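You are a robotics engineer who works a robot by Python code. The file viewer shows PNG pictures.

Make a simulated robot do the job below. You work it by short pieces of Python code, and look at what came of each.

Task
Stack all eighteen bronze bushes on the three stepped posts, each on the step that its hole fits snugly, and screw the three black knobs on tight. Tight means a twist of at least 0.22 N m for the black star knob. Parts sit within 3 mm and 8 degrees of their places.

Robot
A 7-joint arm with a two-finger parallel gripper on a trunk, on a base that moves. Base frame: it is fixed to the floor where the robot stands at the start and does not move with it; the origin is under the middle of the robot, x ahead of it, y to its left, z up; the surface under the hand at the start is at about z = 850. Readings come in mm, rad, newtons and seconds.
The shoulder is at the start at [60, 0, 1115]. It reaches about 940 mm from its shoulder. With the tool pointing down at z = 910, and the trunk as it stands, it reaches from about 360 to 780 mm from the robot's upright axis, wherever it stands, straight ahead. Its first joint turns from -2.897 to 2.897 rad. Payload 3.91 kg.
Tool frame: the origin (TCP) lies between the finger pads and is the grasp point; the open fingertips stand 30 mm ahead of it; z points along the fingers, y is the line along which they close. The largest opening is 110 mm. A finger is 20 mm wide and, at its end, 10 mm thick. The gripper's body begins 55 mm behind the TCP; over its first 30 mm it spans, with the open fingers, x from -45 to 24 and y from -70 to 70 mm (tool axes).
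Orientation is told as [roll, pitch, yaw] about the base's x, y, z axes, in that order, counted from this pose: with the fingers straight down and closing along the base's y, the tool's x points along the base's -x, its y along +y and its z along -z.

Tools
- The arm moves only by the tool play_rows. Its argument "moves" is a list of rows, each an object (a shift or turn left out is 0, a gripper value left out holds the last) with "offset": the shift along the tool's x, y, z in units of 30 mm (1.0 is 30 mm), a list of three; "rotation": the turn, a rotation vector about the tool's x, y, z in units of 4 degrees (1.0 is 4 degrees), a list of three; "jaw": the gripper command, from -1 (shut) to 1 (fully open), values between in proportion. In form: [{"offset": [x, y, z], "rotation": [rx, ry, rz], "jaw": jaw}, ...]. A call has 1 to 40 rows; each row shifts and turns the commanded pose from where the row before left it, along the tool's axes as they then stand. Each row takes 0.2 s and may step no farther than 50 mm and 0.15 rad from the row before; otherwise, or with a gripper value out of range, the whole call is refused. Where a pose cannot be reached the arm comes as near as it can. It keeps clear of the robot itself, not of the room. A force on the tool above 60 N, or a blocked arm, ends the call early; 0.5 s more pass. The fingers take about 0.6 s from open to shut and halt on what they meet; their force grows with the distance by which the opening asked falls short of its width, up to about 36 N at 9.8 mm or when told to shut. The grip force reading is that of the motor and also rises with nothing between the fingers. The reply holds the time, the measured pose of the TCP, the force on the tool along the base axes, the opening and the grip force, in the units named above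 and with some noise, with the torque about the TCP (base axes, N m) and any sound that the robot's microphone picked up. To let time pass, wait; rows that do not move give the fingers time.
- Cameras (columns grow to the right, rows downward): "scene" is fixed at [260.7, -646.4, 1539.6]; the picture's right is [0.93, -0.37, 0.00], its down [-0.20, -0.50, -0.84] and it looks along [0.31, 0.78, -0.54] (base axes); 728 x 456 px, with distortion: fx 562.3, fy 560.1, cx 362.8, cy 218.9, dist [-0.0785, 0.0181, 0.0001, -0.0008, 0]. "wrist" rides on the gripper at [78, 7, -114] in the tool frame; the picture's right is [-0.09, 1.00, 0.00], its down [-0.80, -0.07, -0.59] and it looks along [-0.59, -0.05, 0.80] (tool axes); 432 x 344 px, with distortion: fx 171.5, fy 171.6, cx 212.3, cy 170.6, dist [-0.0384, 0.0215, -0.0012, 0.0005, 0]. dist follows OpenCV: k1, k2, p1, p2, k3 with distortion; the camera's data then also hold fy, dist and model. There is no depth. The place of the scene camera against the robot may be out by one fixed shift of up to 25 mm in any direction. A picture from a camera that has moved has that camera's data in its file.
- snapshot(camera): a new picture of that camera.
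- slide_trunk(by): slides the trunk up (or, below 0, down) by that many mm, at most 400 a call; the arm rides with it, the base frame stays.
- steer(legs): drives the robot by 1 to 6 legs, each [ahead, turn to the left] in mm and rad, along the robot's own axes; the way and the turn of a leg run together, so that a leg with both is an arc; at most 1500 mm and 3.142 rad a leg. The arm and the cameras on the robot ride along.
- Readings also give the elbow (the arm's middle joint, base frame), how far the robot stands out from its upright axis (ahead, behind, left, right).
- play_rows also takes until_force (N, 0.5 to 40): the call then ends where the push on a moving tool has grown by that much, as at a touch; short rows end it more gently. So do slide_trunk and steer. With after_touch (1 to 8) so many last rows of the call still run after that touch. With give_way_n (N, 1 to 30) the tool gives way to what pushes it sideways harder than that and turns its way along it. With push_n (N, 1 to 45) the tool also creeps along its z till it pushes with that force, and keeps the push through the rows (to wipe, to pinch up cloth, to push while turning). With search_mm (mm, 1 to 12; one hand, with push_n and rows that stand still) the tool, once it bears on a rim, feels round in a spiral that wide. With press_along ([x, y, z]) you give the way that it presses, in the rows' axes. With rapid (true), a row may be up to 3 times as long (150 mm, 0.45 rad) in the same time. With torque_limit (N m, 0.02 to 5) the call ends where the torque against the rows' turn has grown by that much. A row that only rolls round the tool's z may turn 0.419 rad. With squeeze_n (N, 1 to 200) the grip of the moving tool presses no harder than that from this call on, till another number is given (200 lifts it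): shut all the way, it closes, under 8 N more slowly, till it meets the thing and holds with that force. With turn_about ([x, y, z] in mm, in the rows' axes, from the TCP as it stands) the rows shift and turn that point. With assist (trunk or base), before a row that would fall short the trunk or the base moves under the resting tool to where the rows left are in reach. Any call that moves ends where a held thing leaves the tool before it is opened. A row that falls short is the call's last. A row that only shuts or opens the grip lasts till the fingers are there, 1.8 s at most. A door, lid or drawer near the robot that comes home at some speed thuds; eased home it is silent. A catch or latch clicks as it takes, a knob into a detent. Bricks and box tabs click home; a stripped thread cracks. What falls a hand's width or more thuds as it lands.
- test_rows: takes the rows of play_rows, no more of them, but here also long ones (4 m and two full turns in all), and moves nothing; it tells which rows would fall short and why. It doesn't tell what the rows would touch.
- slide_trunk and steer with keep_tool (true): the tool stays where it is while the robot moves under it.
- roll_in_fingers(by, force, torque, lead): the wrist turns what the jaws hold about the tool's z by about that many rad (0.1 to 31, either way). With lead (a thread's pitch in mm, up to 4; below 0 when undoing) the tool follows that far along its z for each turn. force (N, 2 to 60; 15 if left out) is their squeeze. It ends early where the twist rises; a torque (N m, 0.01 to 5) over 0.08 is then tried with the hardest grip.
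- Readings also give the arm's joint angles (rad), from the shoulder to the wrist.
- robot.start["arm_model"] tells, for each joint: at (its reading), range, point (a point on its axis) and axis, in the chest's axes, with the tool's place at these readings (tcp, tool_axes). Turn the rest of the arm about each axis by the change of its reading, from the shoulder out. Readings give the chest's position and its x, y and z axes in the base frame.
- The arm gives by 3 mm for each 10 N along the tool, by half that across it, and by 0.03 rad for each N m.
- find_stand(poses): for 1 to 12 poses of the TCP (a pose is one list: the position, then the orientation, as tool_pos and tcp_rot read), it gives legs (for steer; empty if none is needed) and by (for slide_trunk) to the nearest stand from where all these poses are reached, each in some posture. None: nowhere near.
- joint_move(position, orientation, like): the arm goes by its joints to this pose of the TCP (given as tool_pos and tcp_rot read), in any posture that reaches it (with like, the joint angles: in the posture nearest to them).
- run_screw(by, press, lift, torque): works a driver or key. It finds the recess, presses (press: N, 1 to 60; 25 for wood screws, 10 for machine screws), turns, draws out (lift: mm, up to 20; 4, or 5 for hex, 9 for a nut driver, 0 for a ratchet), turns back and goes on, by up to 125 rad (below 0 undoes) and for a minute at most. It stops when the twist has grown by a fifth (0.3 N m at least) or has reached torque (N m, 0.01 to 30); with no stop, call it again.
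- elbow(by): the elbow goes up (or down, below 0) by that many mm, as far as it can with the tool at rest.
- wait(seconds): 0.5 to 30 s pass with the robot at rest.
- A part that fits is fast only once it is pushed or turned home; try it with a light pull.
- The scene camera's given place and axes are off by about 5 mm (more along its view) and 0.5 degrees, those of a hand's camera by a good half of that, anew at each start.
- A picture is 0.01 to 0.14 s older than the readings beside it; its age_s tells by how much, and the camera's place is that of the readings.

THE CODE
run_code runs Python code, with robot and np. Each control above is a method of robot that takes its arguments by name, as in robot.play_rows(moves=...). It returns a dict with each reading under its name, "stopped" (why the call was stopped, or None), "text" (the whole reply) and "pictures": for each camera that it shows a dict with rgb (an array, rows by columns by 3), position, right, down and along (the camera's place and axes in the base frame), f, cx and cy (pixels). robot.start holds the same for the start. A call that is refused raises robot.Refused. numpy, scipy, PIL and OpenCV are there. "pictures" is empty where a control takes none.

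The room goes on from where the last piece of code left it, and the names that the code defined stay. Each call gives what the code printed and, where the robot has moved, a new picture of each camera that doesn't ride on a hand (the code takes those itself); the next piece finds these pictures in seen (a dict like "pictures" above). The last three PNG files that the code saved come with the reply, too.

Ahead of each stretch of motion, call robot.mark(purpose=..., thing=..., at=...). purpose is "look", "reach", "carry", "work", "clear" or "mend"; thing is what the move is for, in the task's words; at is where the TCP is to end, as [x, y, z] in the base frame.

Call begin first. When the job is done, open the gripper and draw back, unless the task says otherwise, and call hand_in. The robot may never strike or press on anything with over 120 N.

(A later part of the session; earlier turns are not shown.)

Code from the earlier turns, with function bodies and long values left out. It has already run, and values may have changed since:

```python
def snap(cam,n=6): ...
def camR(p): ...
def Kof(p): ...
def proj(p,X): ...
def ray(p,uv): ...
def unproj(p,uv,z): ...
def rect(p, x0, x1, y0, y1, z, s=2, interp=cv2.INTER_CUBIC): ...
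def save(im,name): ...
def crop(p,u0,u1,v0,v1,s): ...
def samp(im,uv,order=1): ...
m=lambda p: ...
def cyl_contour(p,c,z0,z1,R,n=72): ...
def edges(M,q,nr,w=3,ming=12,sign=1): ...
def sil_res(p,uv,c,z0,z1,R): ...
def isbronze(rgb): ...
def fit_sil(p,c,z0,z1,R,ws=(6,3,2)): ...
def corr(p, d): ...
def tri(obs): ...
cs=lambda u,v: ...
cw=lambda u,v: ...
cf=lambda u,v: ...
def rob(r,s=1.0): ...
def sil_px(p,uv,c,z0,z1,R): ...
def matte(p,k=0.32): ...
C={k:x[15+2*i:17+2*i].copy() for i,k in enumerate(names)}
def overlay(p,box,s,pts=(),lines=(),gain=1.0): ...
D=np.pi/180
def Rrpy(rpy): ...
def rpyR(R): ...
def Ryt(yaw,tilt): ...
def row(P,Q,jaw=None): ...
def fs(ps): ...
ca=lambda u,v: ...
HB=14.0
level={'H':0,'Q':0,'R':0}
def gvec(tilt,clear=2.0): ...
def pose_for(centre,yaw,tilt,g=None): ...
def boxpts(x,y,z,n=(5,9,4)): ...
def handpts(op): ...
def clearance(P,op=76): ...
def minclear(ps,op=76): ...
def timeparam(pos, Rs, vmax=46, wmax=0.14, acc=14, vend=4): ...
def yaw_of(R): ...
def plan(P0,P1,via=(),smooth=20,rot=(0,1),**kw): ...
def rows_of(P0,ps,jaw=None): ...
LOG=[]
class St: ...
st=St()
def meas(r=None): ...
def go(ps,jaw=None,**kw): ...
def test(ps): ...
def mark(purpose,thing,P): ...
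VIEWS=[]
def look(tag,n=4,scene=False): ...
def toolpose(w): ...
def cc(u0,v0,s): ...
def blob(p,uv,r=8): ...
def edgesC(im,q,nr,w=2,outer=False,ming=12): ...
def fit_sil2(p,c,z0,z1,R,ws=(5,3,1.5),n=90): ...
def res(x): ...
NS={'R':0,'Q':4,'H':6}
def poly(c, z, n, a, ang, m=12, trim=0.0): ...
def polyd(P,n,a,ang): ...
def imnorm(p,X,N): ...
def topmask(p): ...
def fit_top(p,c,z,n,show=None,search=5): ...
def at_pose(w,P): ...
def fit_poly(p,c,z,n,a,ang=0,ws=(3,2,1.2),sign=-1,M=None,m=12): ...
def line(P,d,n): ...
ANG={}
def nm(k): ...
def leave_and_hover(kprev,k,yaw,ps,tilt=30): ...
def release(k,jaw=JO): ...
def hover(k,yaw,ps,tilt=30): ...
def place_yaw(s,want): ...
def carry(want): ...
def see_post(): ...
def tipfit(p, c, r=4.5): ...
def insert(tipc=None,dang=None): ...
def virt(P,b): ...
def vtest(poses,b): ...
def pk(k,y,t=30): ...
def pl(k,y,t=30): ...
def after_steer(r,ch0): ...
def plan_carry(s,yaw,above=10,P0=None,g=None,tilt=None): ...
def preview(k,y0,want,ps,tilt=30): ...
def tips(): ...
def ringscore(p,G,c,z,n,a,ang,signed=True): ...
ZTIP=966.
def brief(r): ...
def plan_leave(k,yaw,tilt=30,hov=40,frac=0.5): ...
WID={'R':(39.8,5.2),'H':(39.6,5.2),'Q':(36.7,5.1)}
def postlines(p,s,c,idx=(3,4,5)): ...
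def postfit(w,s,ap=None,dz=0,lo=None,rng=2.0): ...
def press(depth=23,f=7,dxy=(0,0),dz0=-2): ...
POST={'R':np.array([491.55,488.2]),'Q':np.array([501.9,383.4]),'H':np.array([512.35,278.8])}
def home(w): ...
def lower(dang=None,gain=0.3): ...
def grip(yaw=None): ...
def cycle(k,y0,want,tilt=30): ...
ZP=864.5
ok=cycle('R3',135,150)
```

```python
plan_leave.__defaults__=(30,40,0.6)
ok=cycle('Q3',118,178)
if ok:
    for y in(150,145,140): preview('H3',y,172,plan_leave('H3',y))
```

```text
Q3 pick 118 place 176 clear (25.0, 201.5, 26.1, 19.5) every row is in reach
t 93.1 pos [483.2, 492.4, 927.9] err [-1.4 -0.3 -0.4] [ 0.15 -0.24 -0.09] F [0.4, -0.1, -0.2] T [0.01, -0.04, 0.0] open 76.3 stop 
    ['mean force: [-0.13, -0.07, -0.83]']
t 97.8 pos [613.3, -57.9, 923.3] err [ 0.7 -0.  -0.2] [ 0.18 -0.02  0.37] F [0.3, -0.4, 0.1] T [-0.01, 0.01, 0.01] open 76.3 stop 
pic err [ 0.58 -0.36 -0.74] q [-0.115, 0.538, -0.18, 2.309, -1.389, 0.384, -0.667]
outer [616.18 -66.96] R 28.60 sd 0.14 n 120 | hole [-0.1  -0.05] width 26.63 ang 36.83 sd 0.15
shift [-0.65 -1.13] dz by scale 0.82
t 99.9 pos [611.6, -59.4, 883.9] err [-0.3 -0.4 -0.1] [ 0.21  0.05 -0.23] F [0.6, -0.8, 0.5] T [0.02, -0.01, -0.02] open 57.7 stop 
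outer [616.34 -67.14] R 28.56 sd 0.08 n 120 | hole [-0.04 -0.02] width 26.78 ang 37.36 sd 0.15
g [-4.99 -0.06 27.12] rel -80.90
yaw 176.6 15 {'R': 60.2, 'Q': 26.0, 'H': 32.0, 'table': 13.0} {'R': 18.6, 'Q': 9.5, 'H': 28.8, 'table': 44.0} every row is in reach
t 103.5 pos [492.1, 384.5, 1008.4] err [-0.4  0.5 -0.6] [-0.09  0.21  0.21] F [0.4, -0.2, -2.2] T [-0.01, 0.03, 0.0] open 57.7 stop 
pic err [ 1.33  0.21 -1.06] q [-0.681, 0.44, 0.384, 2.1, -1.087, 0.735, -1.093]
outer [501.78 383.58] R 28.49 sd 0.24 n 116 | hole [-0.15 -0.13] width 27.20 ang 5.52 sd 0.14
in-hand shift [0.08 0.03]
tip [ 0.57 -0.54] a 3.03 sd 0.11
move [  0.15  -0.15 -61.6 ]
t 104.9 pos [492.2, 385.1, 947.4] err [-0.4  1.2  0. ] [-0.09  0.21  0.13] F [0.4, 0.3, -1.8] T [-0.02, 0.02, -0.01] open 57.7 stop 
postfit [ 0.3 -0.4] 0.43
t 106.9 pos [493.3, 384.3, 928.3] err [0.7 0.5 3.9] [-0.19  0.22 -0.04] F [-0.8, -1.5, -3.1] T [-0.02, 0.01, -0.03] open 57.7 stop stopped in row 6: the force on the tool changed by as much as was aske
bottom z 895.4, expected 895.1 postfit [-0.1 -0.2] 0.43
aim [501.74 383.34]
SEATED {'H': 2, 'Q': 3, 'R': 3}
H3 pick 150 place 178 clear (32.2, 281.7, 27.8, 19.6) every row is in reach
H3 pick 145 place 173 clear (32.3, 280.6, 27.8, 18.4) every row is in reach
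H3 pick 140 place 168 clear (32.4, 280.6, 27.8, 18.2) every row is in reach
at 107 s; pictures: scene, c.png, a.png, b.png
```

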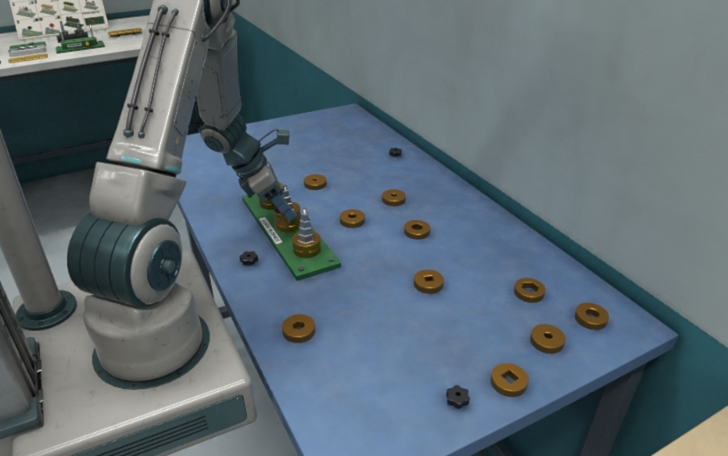

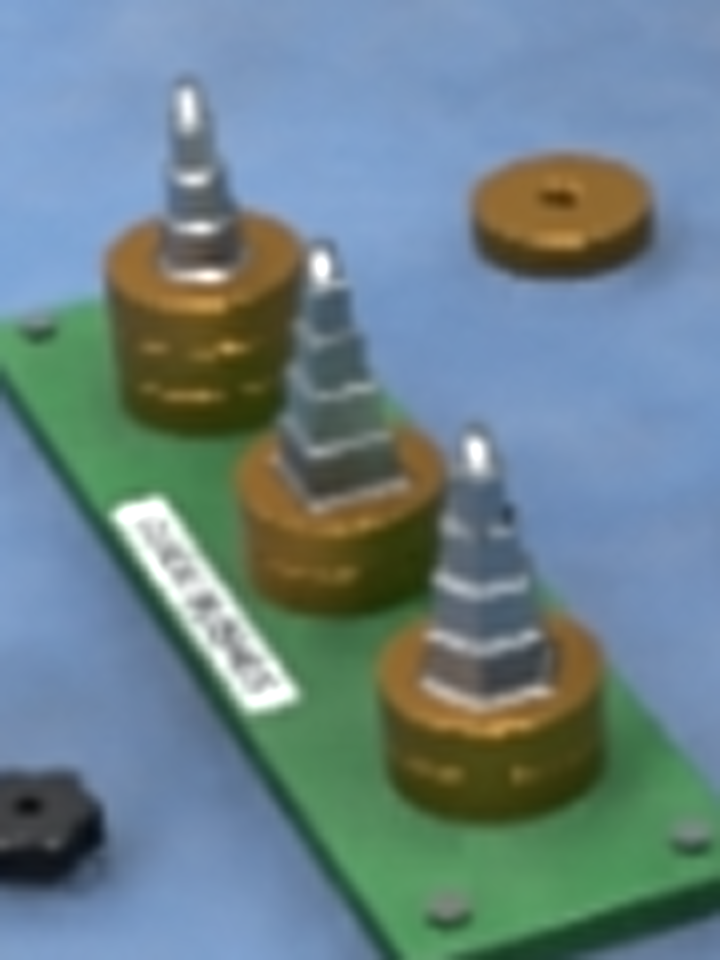

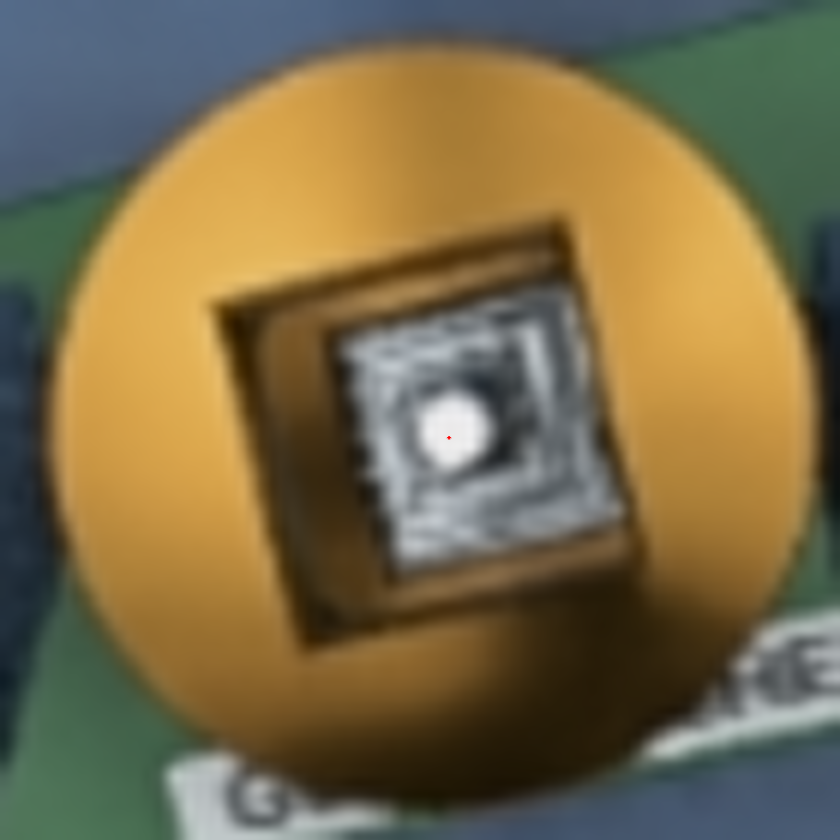

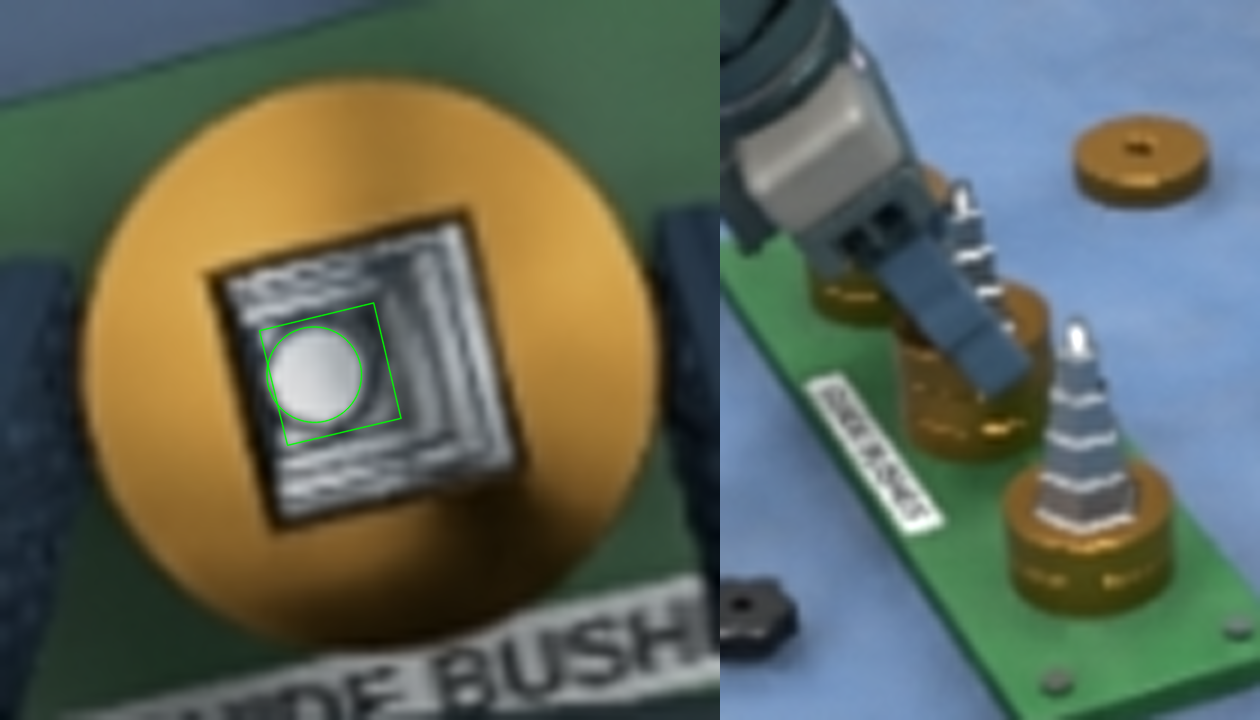

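```python
ok=cycle('H3',143,171)
if ok:
    for y in(160,150,140): preview('R4',y,y,plan_leave('R4',y))
```

```text
H3 pick 143 place 171 clear (32.3, 280.3, 27.8, 18.2) every row is in reach
t 107.5 pos [492.9, 384.1, 928.3] err [ 0.3  0.3 -0.1] [-0.19  0.22 -0.04] F [-0.5, -0.9, -0.3] T [-0.02, 0.03, 0.01] open 76.3 stop 
    ['mean force: [-0.12, -0.12, -0.32]']
t 111.3 pos [859.7, 12.7, 923.9] err [-1.   1.5  0.4] [ 0.03 -0.05  0.1 ] F [0.2, -0.9, 0.3] T [0.04, 0.0, -0.03] open 76.3 stop 
pic err [-0.37 -1.25 -0.19] q [0.073, 0.874, 0.119, 1.518, -0.946, 0.538, -1.634]
outer [869.62   4.8 ] R 28.61 sd 0.22 n 120 | hole [ 0.44 -0.16] width 29.24 ang 11.42 sd 0.20
shift [ 1.69 -1.01] dz by scale 0.90
t 113.4 pos [862.3, 10.1, 885.0] err [-0.1 -0.1  1. ] [ 0.03 -0.05  0.1 ] F [-0.5, -0.1, 0.5] T [-0.03, 0.04, -0.04] open 57.4 stop 
outer [869.65   4.83] R 28.41 sd 0.28 n 119 | hole [0.15 0.02] width 29.71 ang 11.86 sd 0.10
g [-5.19 -0.04 27.  ] rel -131.36
yaw 167.0 14 {'R': 142.8, 'Q': 58.4, 'H': 27.8, 'table': 13.7} {'R': 109.6, 'Q': 17.0, 'H': 9.5, 'table': 44.0} every row is in reach
t 116.7 pos [503.9, 280.7, 1008.5] err [ 0.5 -0.3 -0.5] [ 0.1   0.01 -0.05] F [-0.1, -1.0, -2.4] T [0.04, -0.01, 0.02] open 57.4 stop 
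pic err [ 0.59 -1.23 -0.69] q [-0.567, 0.305, 0.328, 2.316, -1.124, 0.651, -0.983]
outer [512.11 278.77] R 27.74 sd 0.20 n 119 | hole [ 0.02 -0.12] width 29.29 ang 34.29 sd 0.12
in-hand shift [-0.08 -0.24]
tip [ 0.33 -0.79] a 2.66 sd 0.14
move [  0.14  -0.08 -61.6 ]
t 118.2 pos [503.1, 281.6, 946.8] err [-0.4  0.7 -0.6] [ 0.13  0.12 -0.01] F [0.8, -0.6, -2.2] T [0.03, -0.01, -0.02] open 57.4 stop 
postfit [ 0.4 -0.3] 0.67
t 119.9 pos [503.4, 282.1, 932.1] err [-0.2  1.2  7.7] [ 0.03  0.15 -0.07] F [0.7, -1.0, -2.8] T [-0.06, 0.02, 0.02] open 57.4 stop stopped in row 6: the force on the tool changed by as much as was aske
bottom z 899.6, expected 895.1 postfit [0.1 0.2] 0.7
NOT SEATED {'H': 2, 'Q': 3, 'R': 3}
at 120 s; pictures: scene, c.png, a.png, b.png
```

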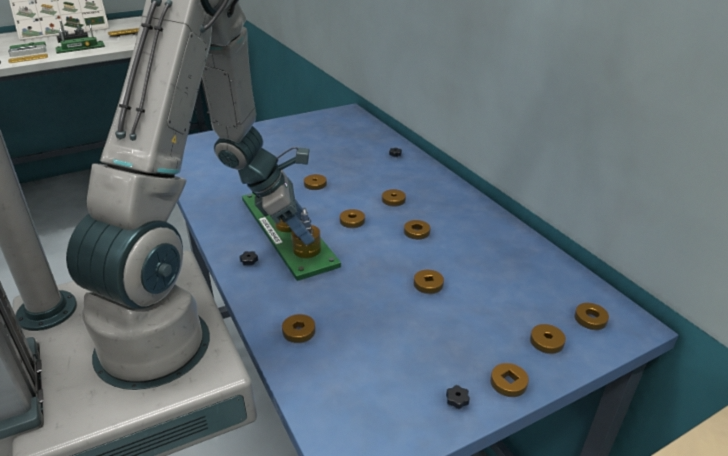

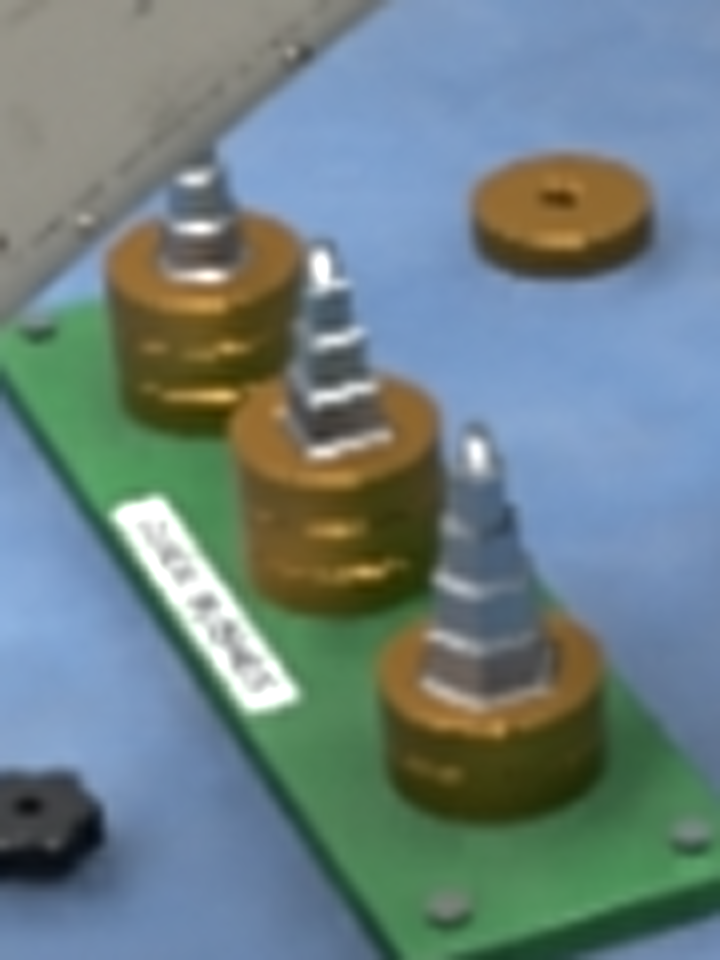

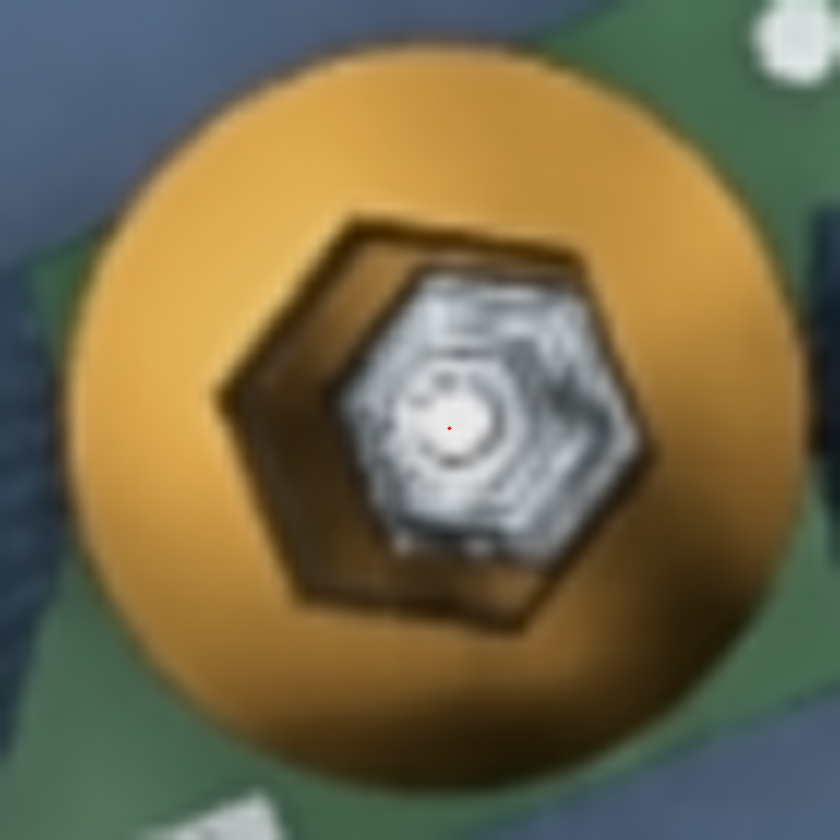

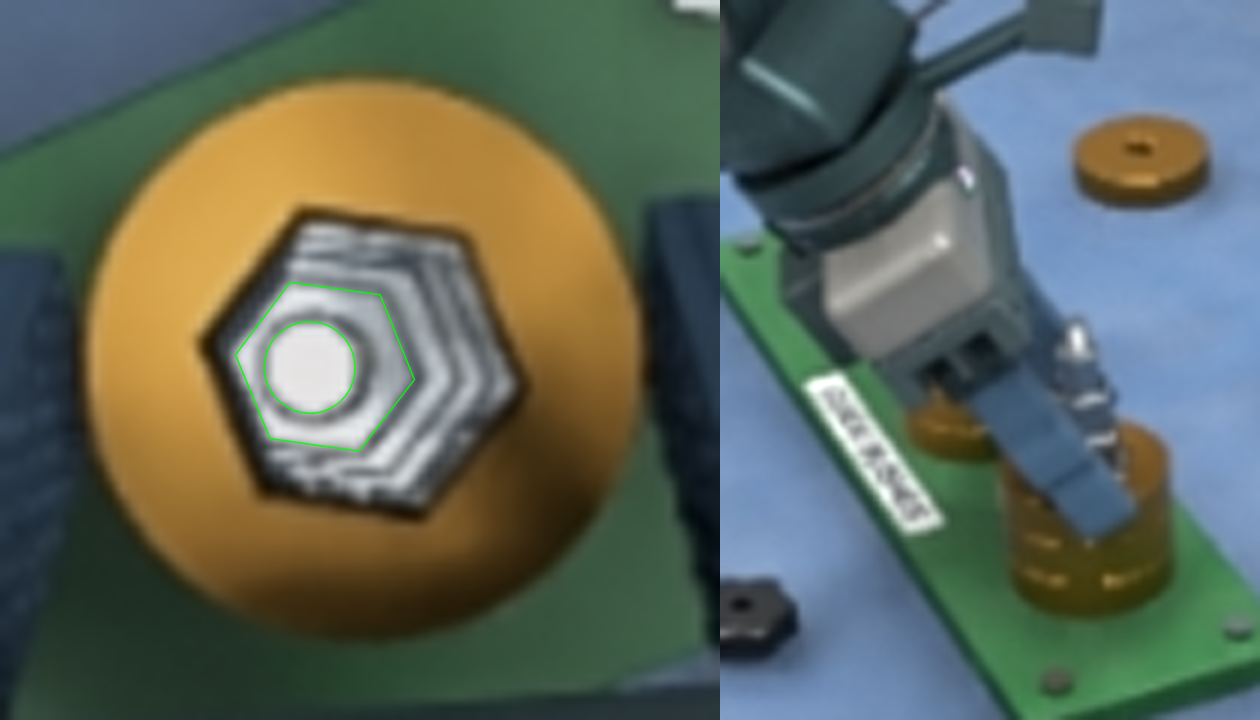

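```python
import io,contextlib
def quiet(f,*a,**k):
    with contextlib.redirect_stdout(io.StringIO()): return f(*a,**k)
V={v['tag']:v for v in VIEWS}
for k in['Q1','H1','R2','Q2','H2','R3','Q3','H3']:
    out=[]
    for t in['grip','above','pre','seat']:
        w=V[t+' '+k]; P=(np.zeros(3),Ryt(180,30)); p=at_pose(w,P); cb=P[1]@gvec(30); o=quiet(fit_top,p,cb,cb[2]+7,NS[k[0]],search=3)
        out.append('R %.2f w %.2f u %.2f a %.1f'%(o['R'],2*o['a'],o['c'][0]-cb[0],o['ang']))
    print(k,' | '.join(out))
print([(l[1]['time'],l[1]['opening'],l[1]['gripper_force']) for l in LOG[-32:]])
save(np.hstack([overlay(V[t+' H3'],(158,258,110,190),7) for t in('grip','above')]),'a.png')
save(crop(snap('scene',8),280,335,205,265,16)*1.4,'b.png')
```

```text
Q1 R 28.23 w 36.21 u 0.64 a 10.0 | R 28.16 w 36.57 u 0.76 a 10.1 | R 28.23 w 36.42 u 0.70 a 10.2 | R 28.21 w 36.93 u 0.71 a 9.9
H1 R 28.22 w 38.69 u 0.08 a 42.5 | R 28.23 w 39.71 u 0.03 a 42.3 | R 28.25 w 39.51 u 0.06 a 42.3 | R 28.22 w 39.81 u 0.11 a 42.0
R2 R 28.41 w 33.80 u -0.42 a 0.0 | R 28.39 w 34.87 u -0.38 a 0.0 | R 28.42 w 34.68 u -0.36 a 0.0 | R 28.42 w 35.03 u -0.36 a 0.0
Q2 R 28.59 w 30.97 u -0.47 a 86.3 | R 28.09 w 31.65 u -0.51 a 87.3 | R 28.13 w 31.42 u -0.52 a 87.1 | R 28.21 w 31.86 u -0.63 a 87.3
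H2 R 28.29 w 34.16 u 0.51 a 56.7 | R 28.34 w 35.10 u 0.43 a 55.8 | R 28.37 w 34.85 u 0.42 a 55.7 | R 28.39 w 35.02 u 0.40 a 55.8
R3 R 28.53 w 29.83 u -0.87 a 0.0 | R 28.50 w 29.90 u -0.75 a 0.0 | R 28.52 w 29.83 u -0.75 a 0.0 | R 28.52 w 30.11 u -0.74 a 0.0
Q3 R 28.55 w 26.78 u 0.23 a 9.4 | R 28.50 w 27.21 u 0.31 a 9.0 | R 28.53 w 26.98 u 0.26 a 9.1 | R 28.56 w 27.27 u 0.25 a 9.1
H3 R 28.42 w 29.71 u -0.01 a 48.9 | R 27.73 w 29.28 u -0.03 a 47.4 | R 27.76 w 29.10 u -0.04 a 47.4 | R 27.77 w 29.36 u -0.05 a 47.1
[(53.7, 57.5, 36.1), (54.9, 75.4, 0.2), (58.3, 75.4, 0.0), (60.2, 57.2, 35.7), (63.5, 57.3, 36.0), (65.0, 57.3, 36.2), (66.8, 57.3, 36.0), (67.3, 57.3, 36.2), (67.8, 76.2, 0.2), (71.5, 76.2, 0.1), (73.5, 57.7, 35.4), (76.5, 57.7, 36.0), (78.1, 57.7, 36.3), (79.9, 57.7, 36.0), (80.6, 77.0, 0.1), (83.5, 77.0, 0.0), (85.6, 57.4, 36.4), (89.0, 57.4, 35.8), (90.5, 57.4, 35.9), (92.5, 57.4, 36.2), (93.1, 76.3, 0.0), (97.8, 76.3, 0.0), (99.9, 57.7, 36.2), (103.5, 57.7, 36.7), (104.9, 57.7, 35.6), (106.9, 57.7, 35.8), (107.5, 76.3, 0.0), (111.3, 76.3, 0.0), (113.4, 57.4, 35.9), (116.7, 57.4, 36.2), (118.2, 57.4, 36.1), (119.9, 57.4, 36.1)]
at 120 s; pictures: a.png, b.png
```

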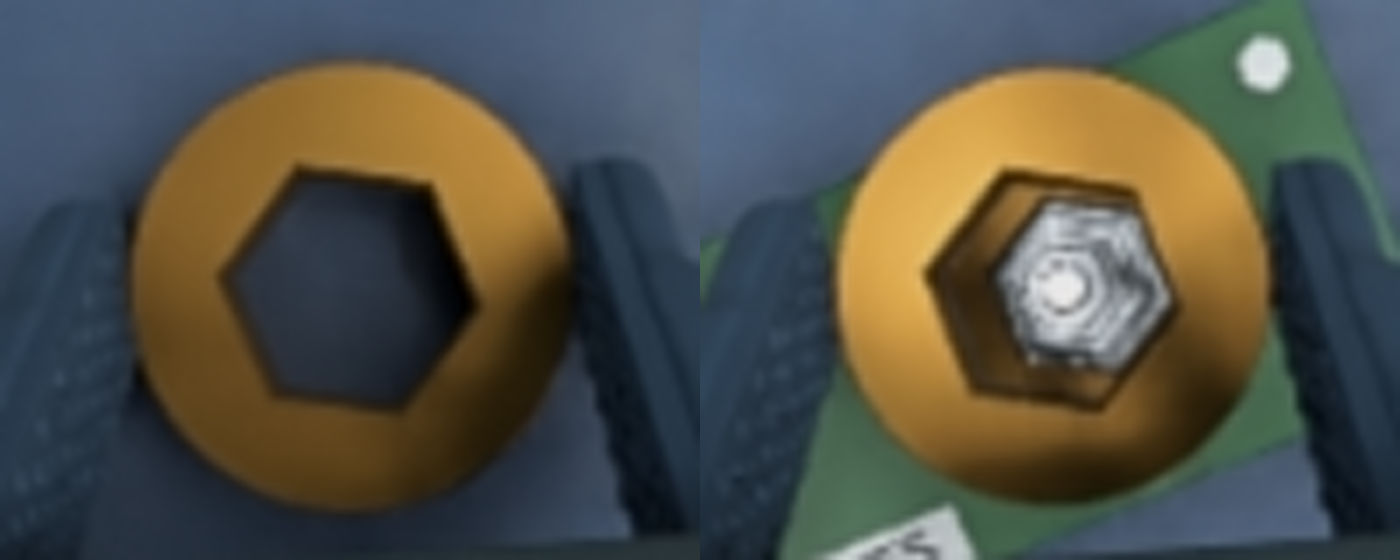

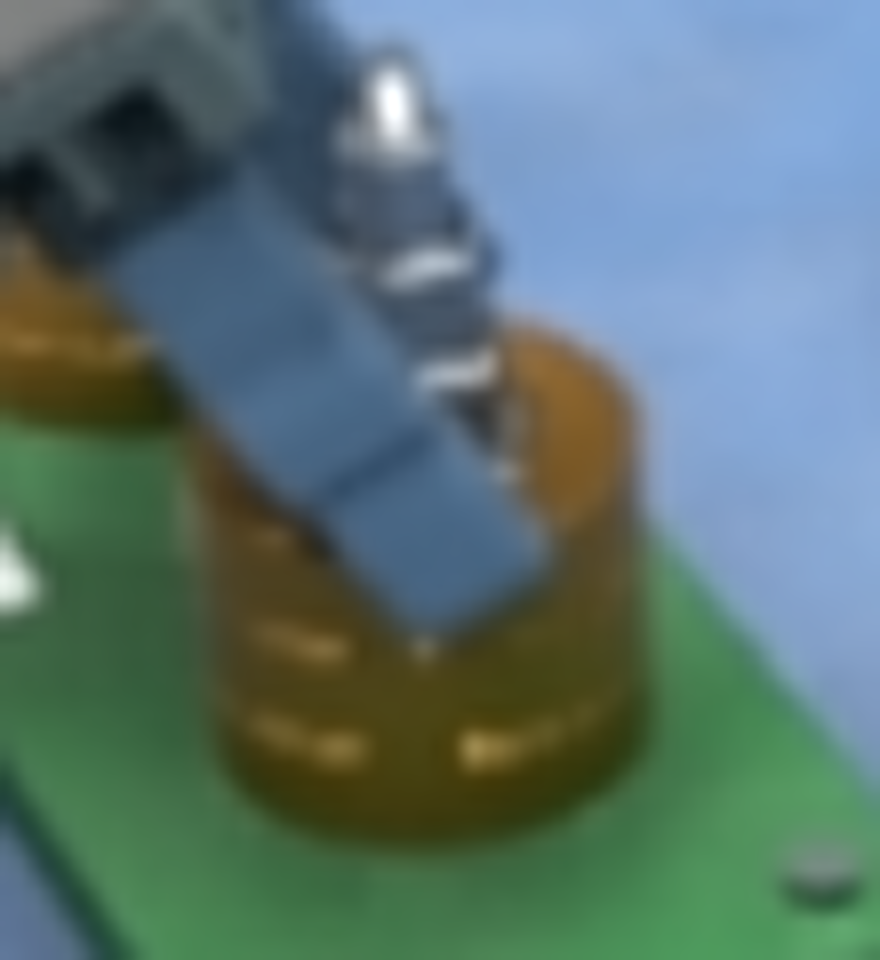

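```python
level['H']=3; POST['H']=0.5*POST['H']+0.5*(VIEWS[-1]['aim']+st.pf[0])
_plan_carry=plan_carry
def plan_carry(s,yaw,above=12,P0=None,g=None,tilt=None):
    P0=P0 or st.cmd; P1=(P0[0]+[0,0,3],P0[1])
    return [P1]+_plan_carry(s,yaw,above,P1,g,tilt)
def see_post():
    s=st.k[0]; wg=VIEWS[-1]; w=look('above '+st.k); p=at_pose(w,st.cmd); print('q',st.r['joint angles'])
    cb=st.cmd[0]+st.cmd[1]@st.g; o=fit_top(p,cb,cb[2]+7,NS[s],search=3); og=quiet(fit_top,at_pose(wg,st.cmd),cb,cb[2]+7,NS[s],search=3)
    dz=(o['R']/og['R']-1)*(p['position'][2]-o['z']); print('in-hand shift',(o['c']-cb[:2]).round(2),'slip %.1f'%dz)
    if dz<-1.5:
        st.g=st.g+st.cmd[1].T@np.array([0,0,dz]); cb=st.cmd[0]+st.cmd[1]@st.g; o=fit_top(p,cb,cb[2]+7,NS[s],search=3)
    st.o=o; st.p=p
    u,v=proj(p,cb); save(overlay(p,(u-35,u+35,v-35,v+35),10,pts=[proj(p,[*POST[s],ZTIP]),o['eh']]),'a.png')
    return w
for y in(160,150,140): preview('R4',y,y,plan_leave('R4',y))
ok=cycle('R4',150,155)
if ok:
    for y in(150,110,100,90): preview('Q4',y,180,plan_leave('Q4',y))
```

```text
R4 pick 160 place 160 clear (34.7, 393.6, 28.8, 31.1) every row is in reach
R4 pick 150 place 150 clear (34.7, 387.3, 28.8, 34.4) every row is in reach
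R4 pick 140 place 140 clear (34.7, 384.0, 28.8, 39.8) every row is in reach
R4 pick 150 place 155 clear (34.7, 387.3, 28.8, 32.5) every row is in reach
t 120.8 pos [501.5, 282.2, 932.2] err [-2.1  1.3 -0.4] [ 0.03  0.15 -0.01] F [0.1, 1.4, -0.2] T [0.01, -0.04, 0.01] open 76.3 stop 
    ['mean force: [0.69, -0.69, -0.72]']
t 124.7 pos [921.1, -92.1, 925.7] err [0.5 1.4 2.2] [-0.01 -0.02  0.34] F [0.3, -0.4, 0.0] T [-0.01, -0.03, -0.02] open 76.3 stop 
pic err [ 1.02 -0.16 -0.13] q [0.326, 1.004, 0.253, 1.262, -0.857, 0.538, -2.091]
outer [930.48 -99.41] R 28.45 sd 0.23 n 120 | hole [0.06 0.08] width 24.49 ang 0.00 sd 0.20
shift [ 2.13 -1.4 ] dz by scale -0.20
t 126.7 pos [924.0, -93.5, 885.4] err [1.3 1.4 1.7] [-0.01 -0.22  0.12] F [0.1, -0.2, 0.3] T [0.0, -0.03, 0.0] open 57.4 stop 
outer [930.15 -99.16] R 28.46 sd 0.18 n 117 | hole [0.27 0.08] width 24.74 ang 0.00 sd 0.09
g [-5.56 -0.05 26.79] rel -150.00
yaw 155.0 21 {'R': 28.7, 'Q': 37.4, 'H': 76.7, 'table': 5.2} {'R': 9.4, 'Q': 30.7, 'H': 133.4, 'table': 58.0} every row is in reach
t 131.4 pos [483.2, 492.2, 1010.6] err [-0.7  0.4 -0.4] [-0.13 -0.16  0.01] F [-0.2, -0.2, -2.2] T [0.02, 0.05, 0.03] open 57.4 stop 
q [-0.876, 0.703, 0.358, 1.609, -0.853, 1.126, -0.956]
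outer [491.78 488.1 ] R 28.40 sd 0.16 n 120 | hole [-0.    0.02] width 25.11 ang 0.00 sd 0.15
in-hand shift [ 0.06 -0.08] slip -0.3
tip [ 0.8  -0.28] a 2.67 sd 0.13
move [  0.18  -0.01 -48.3 ]
t 132.9 pos [483.9, 493.0, 963.6] err [-0.2  1.2  0.9] [-0.13 -0.16  0.01] F [-0.6, 0.2, -2.3] T [0.03, 0.01, -0.05] open 57.4 stop 
postfit [ 0.2 -0.3] 0.53
t 134.8 pos [483.1, 492.0, 947.2] err [-0.9  0.3  7.5] [-0.13 -0.16  0.01] F [-0.7, -1.4, -1.7] T [-0.04, -0.03, -0.02] open 57.4 stop stopped in row 6: the force on the tool changed by as much as was aske
bottom z 914.0, expected 910.4 postfit [-0.1 -0.1] 0.36
NOT SEATED {'H': 3, 'Q': 3, 'R': 3}
at 135 s; pictures: scene, c.png, a.png, b.png
```

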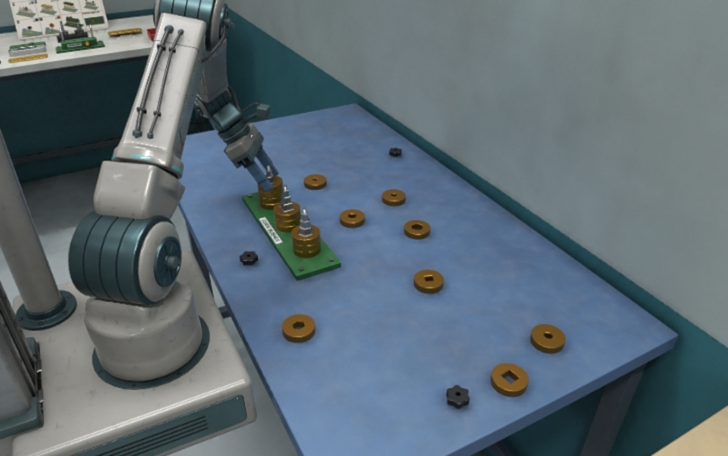

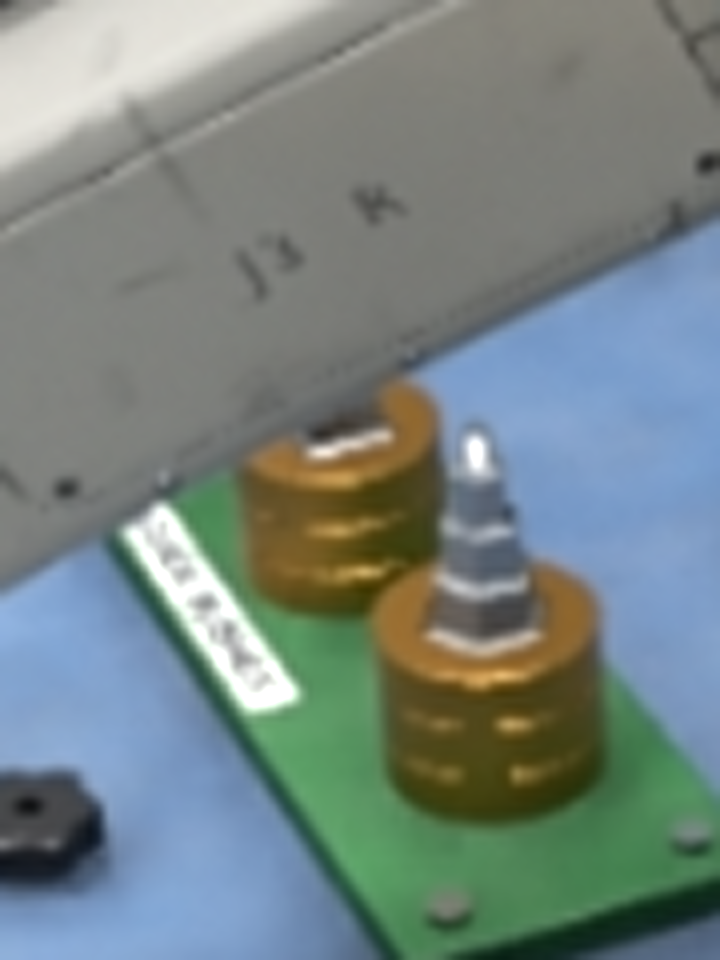

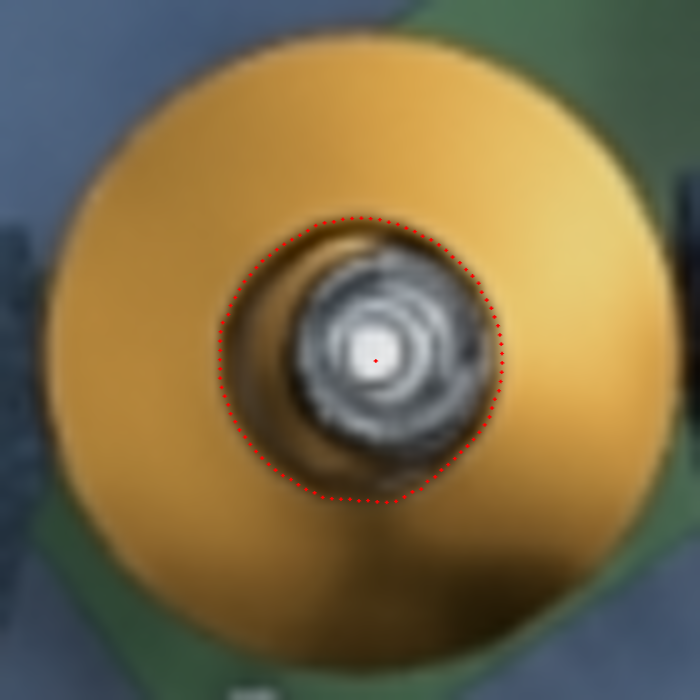

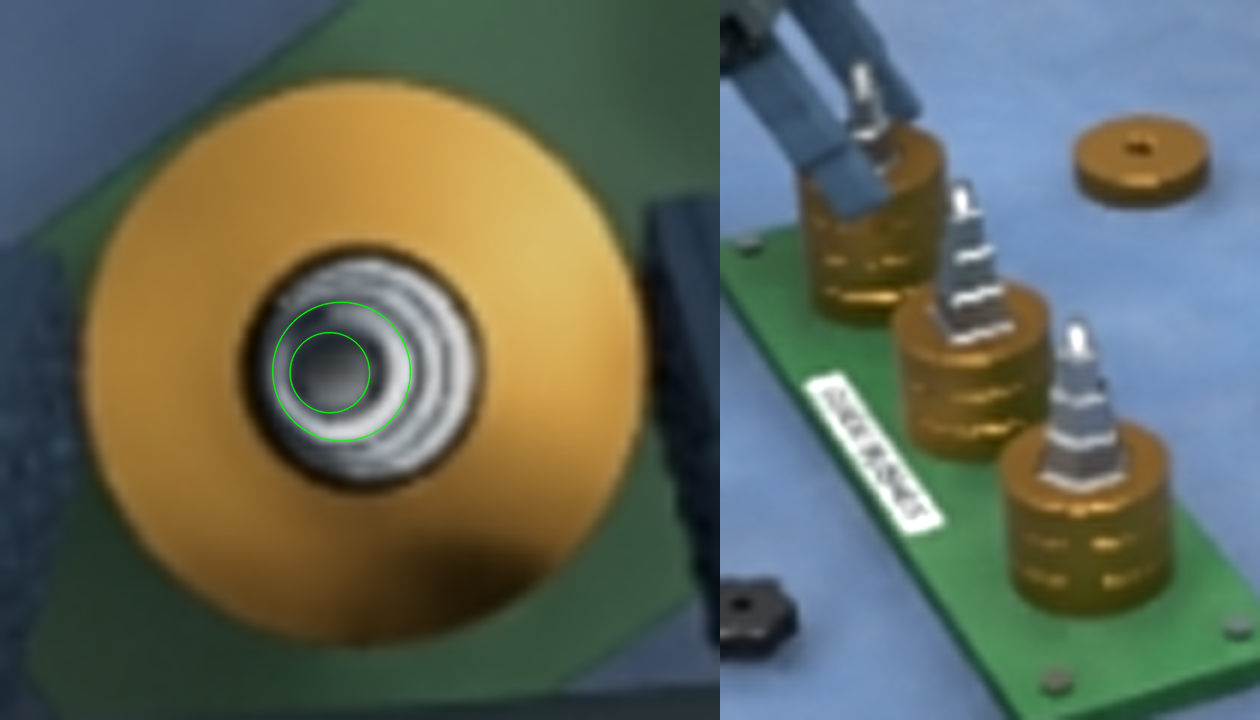

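```python
def inhand(w,s):
    P=(np.zeros(3),Ryt(180,30)); p=at_pose(w,P); cb=P[1]@gvec(30); o=quiet(fit_top,p,cb,cb[2]+7,NS[s],search=3); return 'R %.2f w %.2f'%(o['R'],2*o['a'])
wb=VIEWS[-1]; release('R4'); w=look('rel R4',3,scene=True)
print(inhand(VIEWS[-3],'R'),inhand(wb,'R'),inhand(w,'R'))
save(np.hstack([crop(x_['scene'],250,300,160,215,12)*1.3 for x_ in(wb,w)]),'b.png')
STEP=15.6; level['R']=4
for y in(150,110,100,90): preview('Q4',y,180,plan_leave('Q4',y))
```

```text
t 136.0 pos [483.1, 491.8, 946.2] err [-0.9  0.1 -0.8] [-0.22 -0.11 -0.04] F [-0.2, -0.6, -0.2] T [0.01, -0.01, -0.02] open 76.4 stop 
    ['mean force: [0.1, -0.17, -0.48]']
R 27.95 w 24.53 R 27.96 w 24.78 R 28.03 w 24.80
Q4 pick 150 place 142 clear (25.8, 330.1, 28.8, 4.2) every row is in reach
Q4 pick 110 place 192 clear (22.8, 313.1, 27.4, 27.6) every row is in reach
Q4 pick 100 place 182 clear (22.4, 316.5, 27.6, 22.5) every row is in reach
Q4 pick 90 place 172 clear (22.2, 323.5, 28.0, 19.6) every row is in reach
at 136 s; pictures: scene, b.png
```

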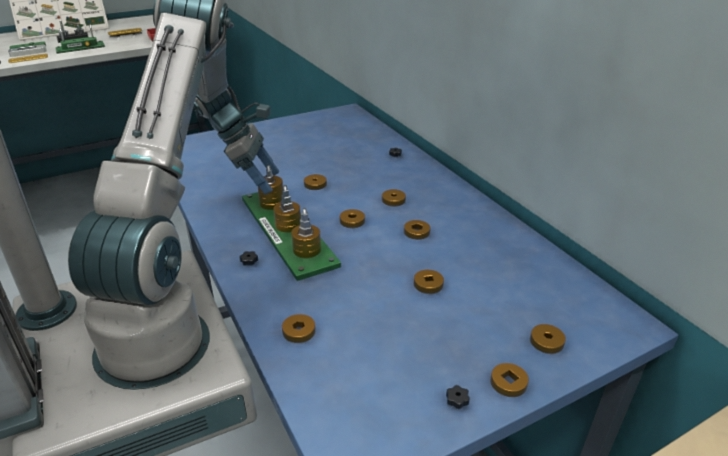

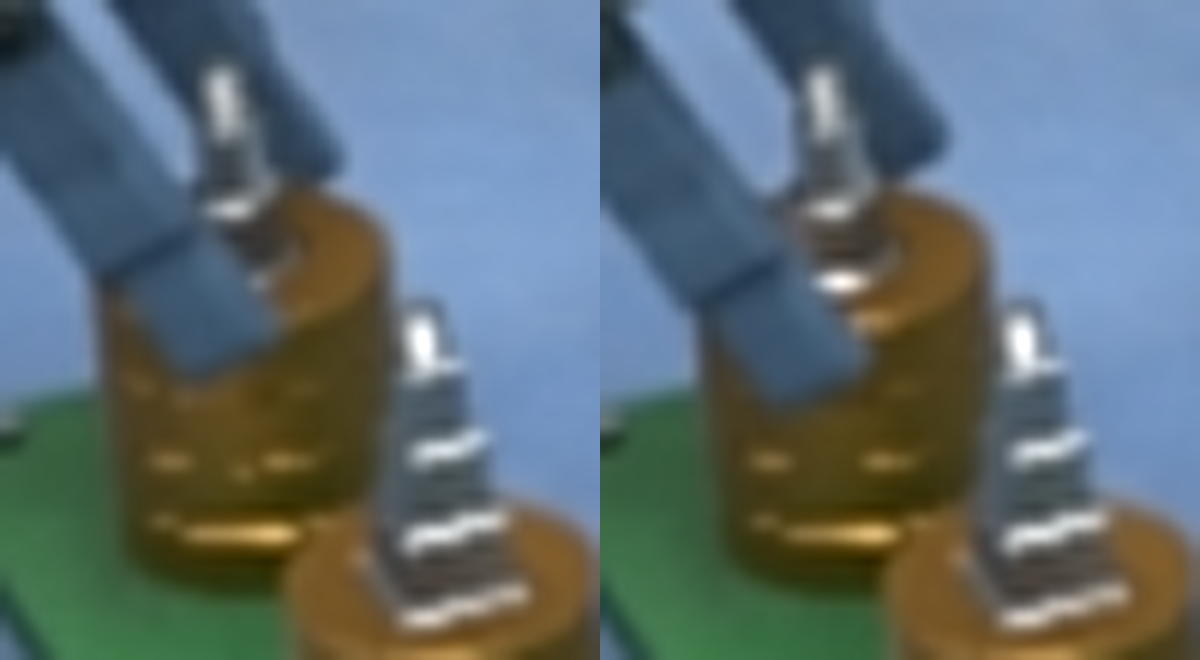

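```python
STEP=15.3
def gvec(tilt,clear=1.5):
    s,c=np.sin(tilt*D),np.cos(tilt*D)
    h=-10*abs(s)-30*c+(HB/2-clear); u=8.8*tilt/30
    return np.array([c*u+s*h,0,s*u-c*h])
def press(depth=23,f=7,dxy=(0,0),dz0=-2):
    s=st.k[0]; zs=ZP+STEP*level[s]; Pb=(st.cmd[0]+[*dxy,0],st.cmd[1])
    ps=[(Pb[0]+[0,0,dz0],Pb[1])]; ps+=line(ps[0],[0,0,-dz0-depth],int(np.ceil((depth+dz0)/4.6)))
    r=go(ps,until_force=f)
    w=look('seat '+st.k,3,scene=True); TP=toolpose(w); z=(meas()[0][2]+TP[0][2]+0.7)/2
    if r['stopped']: st.cmd=(np.r_[Pb[0][:2],z],Pb[1])
    w['cmd']=st.cmd; cb=st.cmd[0]+st.cmd[1]@st.g; w['aim']=cb[:2]; p=at_pose(w,st.cmd)
    o=quiet(fit_top,p,cb,cb[2]+7,NS[s],search=3); dz=(o['R']/28.52-1)*(p['position'][2]-o['z']); st.os=o
    zb=z+(Pb[1]@st.g)[2]-7+dz; st.zb=zb; st.pf=postfit(w,s); print('bottom z %.1f (in-hand %.1f), expected %.1f'%(zb,dz,zs),'postfit',st.pf[0].round(1),round(st.pf[1],2),'ang %.1f'%o['ang'],(o['c']-cb[:2]).round(2))
    u,v=proj(p,cb)
    save(np.hstack([overlay(p,(u-40,u+40,v-40,v+40),9,lines=postlines(p,s,w['aim']+st.pf[0],(5,)))[:720],np.clip(crop(w['scene'],245,335,155,275,6)*1.3,0,255)]),'b.png')
    return abs(zb-zs)<2.8
ok=cycle('Q4',100,182)
if ok:
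    for y in(175,170,165): preview('H4',y,172,plan_leave('H4',y))
```

```text
Q4 pick 100 place 182 clear (22.4, 316.5, 27.2, 21.8) every row is in reach
t 140.4 pos [703.7, -158.2, 923.5] err [-1.1 -1.5  0.5] [-0.08 -0.01  0.04] F [-0.7, 0.5, 0.3] T [-0.01, -0.03, -0.01] open 76.4 stop 
pic err [ 0.84  0.06 -0.81] q [0.133, 0.716, -0.134, 1.88, -0.866, 0.55, -1.126]
outer [ 706.2  -166.11] R 28.62 sd 0.13 n 120 | hole [-0.06  0.05] width 21.87 ang 13.29 sd 0.13
shift [-0.12 -0.74] dz by scale 0.94
t 142.6 pos [705.3, -157.6, 883.8] err [ 0.6 -0.2  0.2] [-0.21 -0.24  0.33] F [0.3, 0.1, -0.2] T [-0.05, 0.01, 0.01] open 57.4 stop 
outer [ 706.33 -166.6 ] R 28.45 sd 0.09 n 120 | hole [ 0.02 -0.03] width 21.90 ang 13.50 sd 0.10
g [-4.68 -0.04 26.72] rel -86.61
yaw 182.3 18 {'R': 63.2, 'Q': 27.2, 'H': 33.9, 'table': 5.1} {'R': 20.9, 'Q': 9.5, 'H': 28.5, 'table': 57.5} every row is in reach
t 146.7 pos [491.1, 382.5, 1009.2] err [-1.3 -0.4 -1.3] [-0.09 -0.26  0.18] F [0.3, 0.3, -2.3] T [0.0, 0.0, 0.01] open 57.4 stop 
q [-0.674, 0.417, 0.379, 2.14, -1.145, 0.675, -1.131]
outer [501.81 383.35] R 28.40 sd 0.26 n 117 | hole [-0.09 -0.14] width 22.18 ang 5.81 sd 0.18
in-hand shift [0.06 0.01] slip -0.3
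tip [1.12 0.41] a 2.92 sd 0.13
move [  0.31   0.18 -48.3 ]
t 148.0 pos [492.2, 383.9, 962.3] err [-0.6  0.8  0.1] [-0.19 -0.26  0.22] F [0.1, 0.5, -3.1] T [-0.03, 0.06, -0.02] open 57.4 stop 
postfit [0.7 0.2] 0.42
t 149.9 pos [491.4, 384.3, 943.0] err [-1.4  1.2  3.8] [-0.13 -0.37  0.25] F [1.0, 0.5, -1.9] T [0.03, 0.0, 0.01] open 57.4 stop stopped in row 6: the force on the tool changed by as much as was aske
bottom z 910.0 (in-hand -0.3), expected 910.4 postfit [0.3 0.3] 0.43 ang 5.2 [-0.04  0.09]
aim [502.1  383.55]
SEATED {'H': 3, 'Q': 4, 'R': 4}
H4 pick 175 place 176 clear (34.7, 101.2, 28.5, 19.4) every row is in reach
H4 pick 170 place 171 clear (34.6, 102.3, 28.5, 18.6) every row is in reach
H4 pick 165 place 166 clear (34.6, 105.2, 28.5, 18.7) every row is in reach
at 150 s; pictures: scene, c.png, a.png, b.png
```

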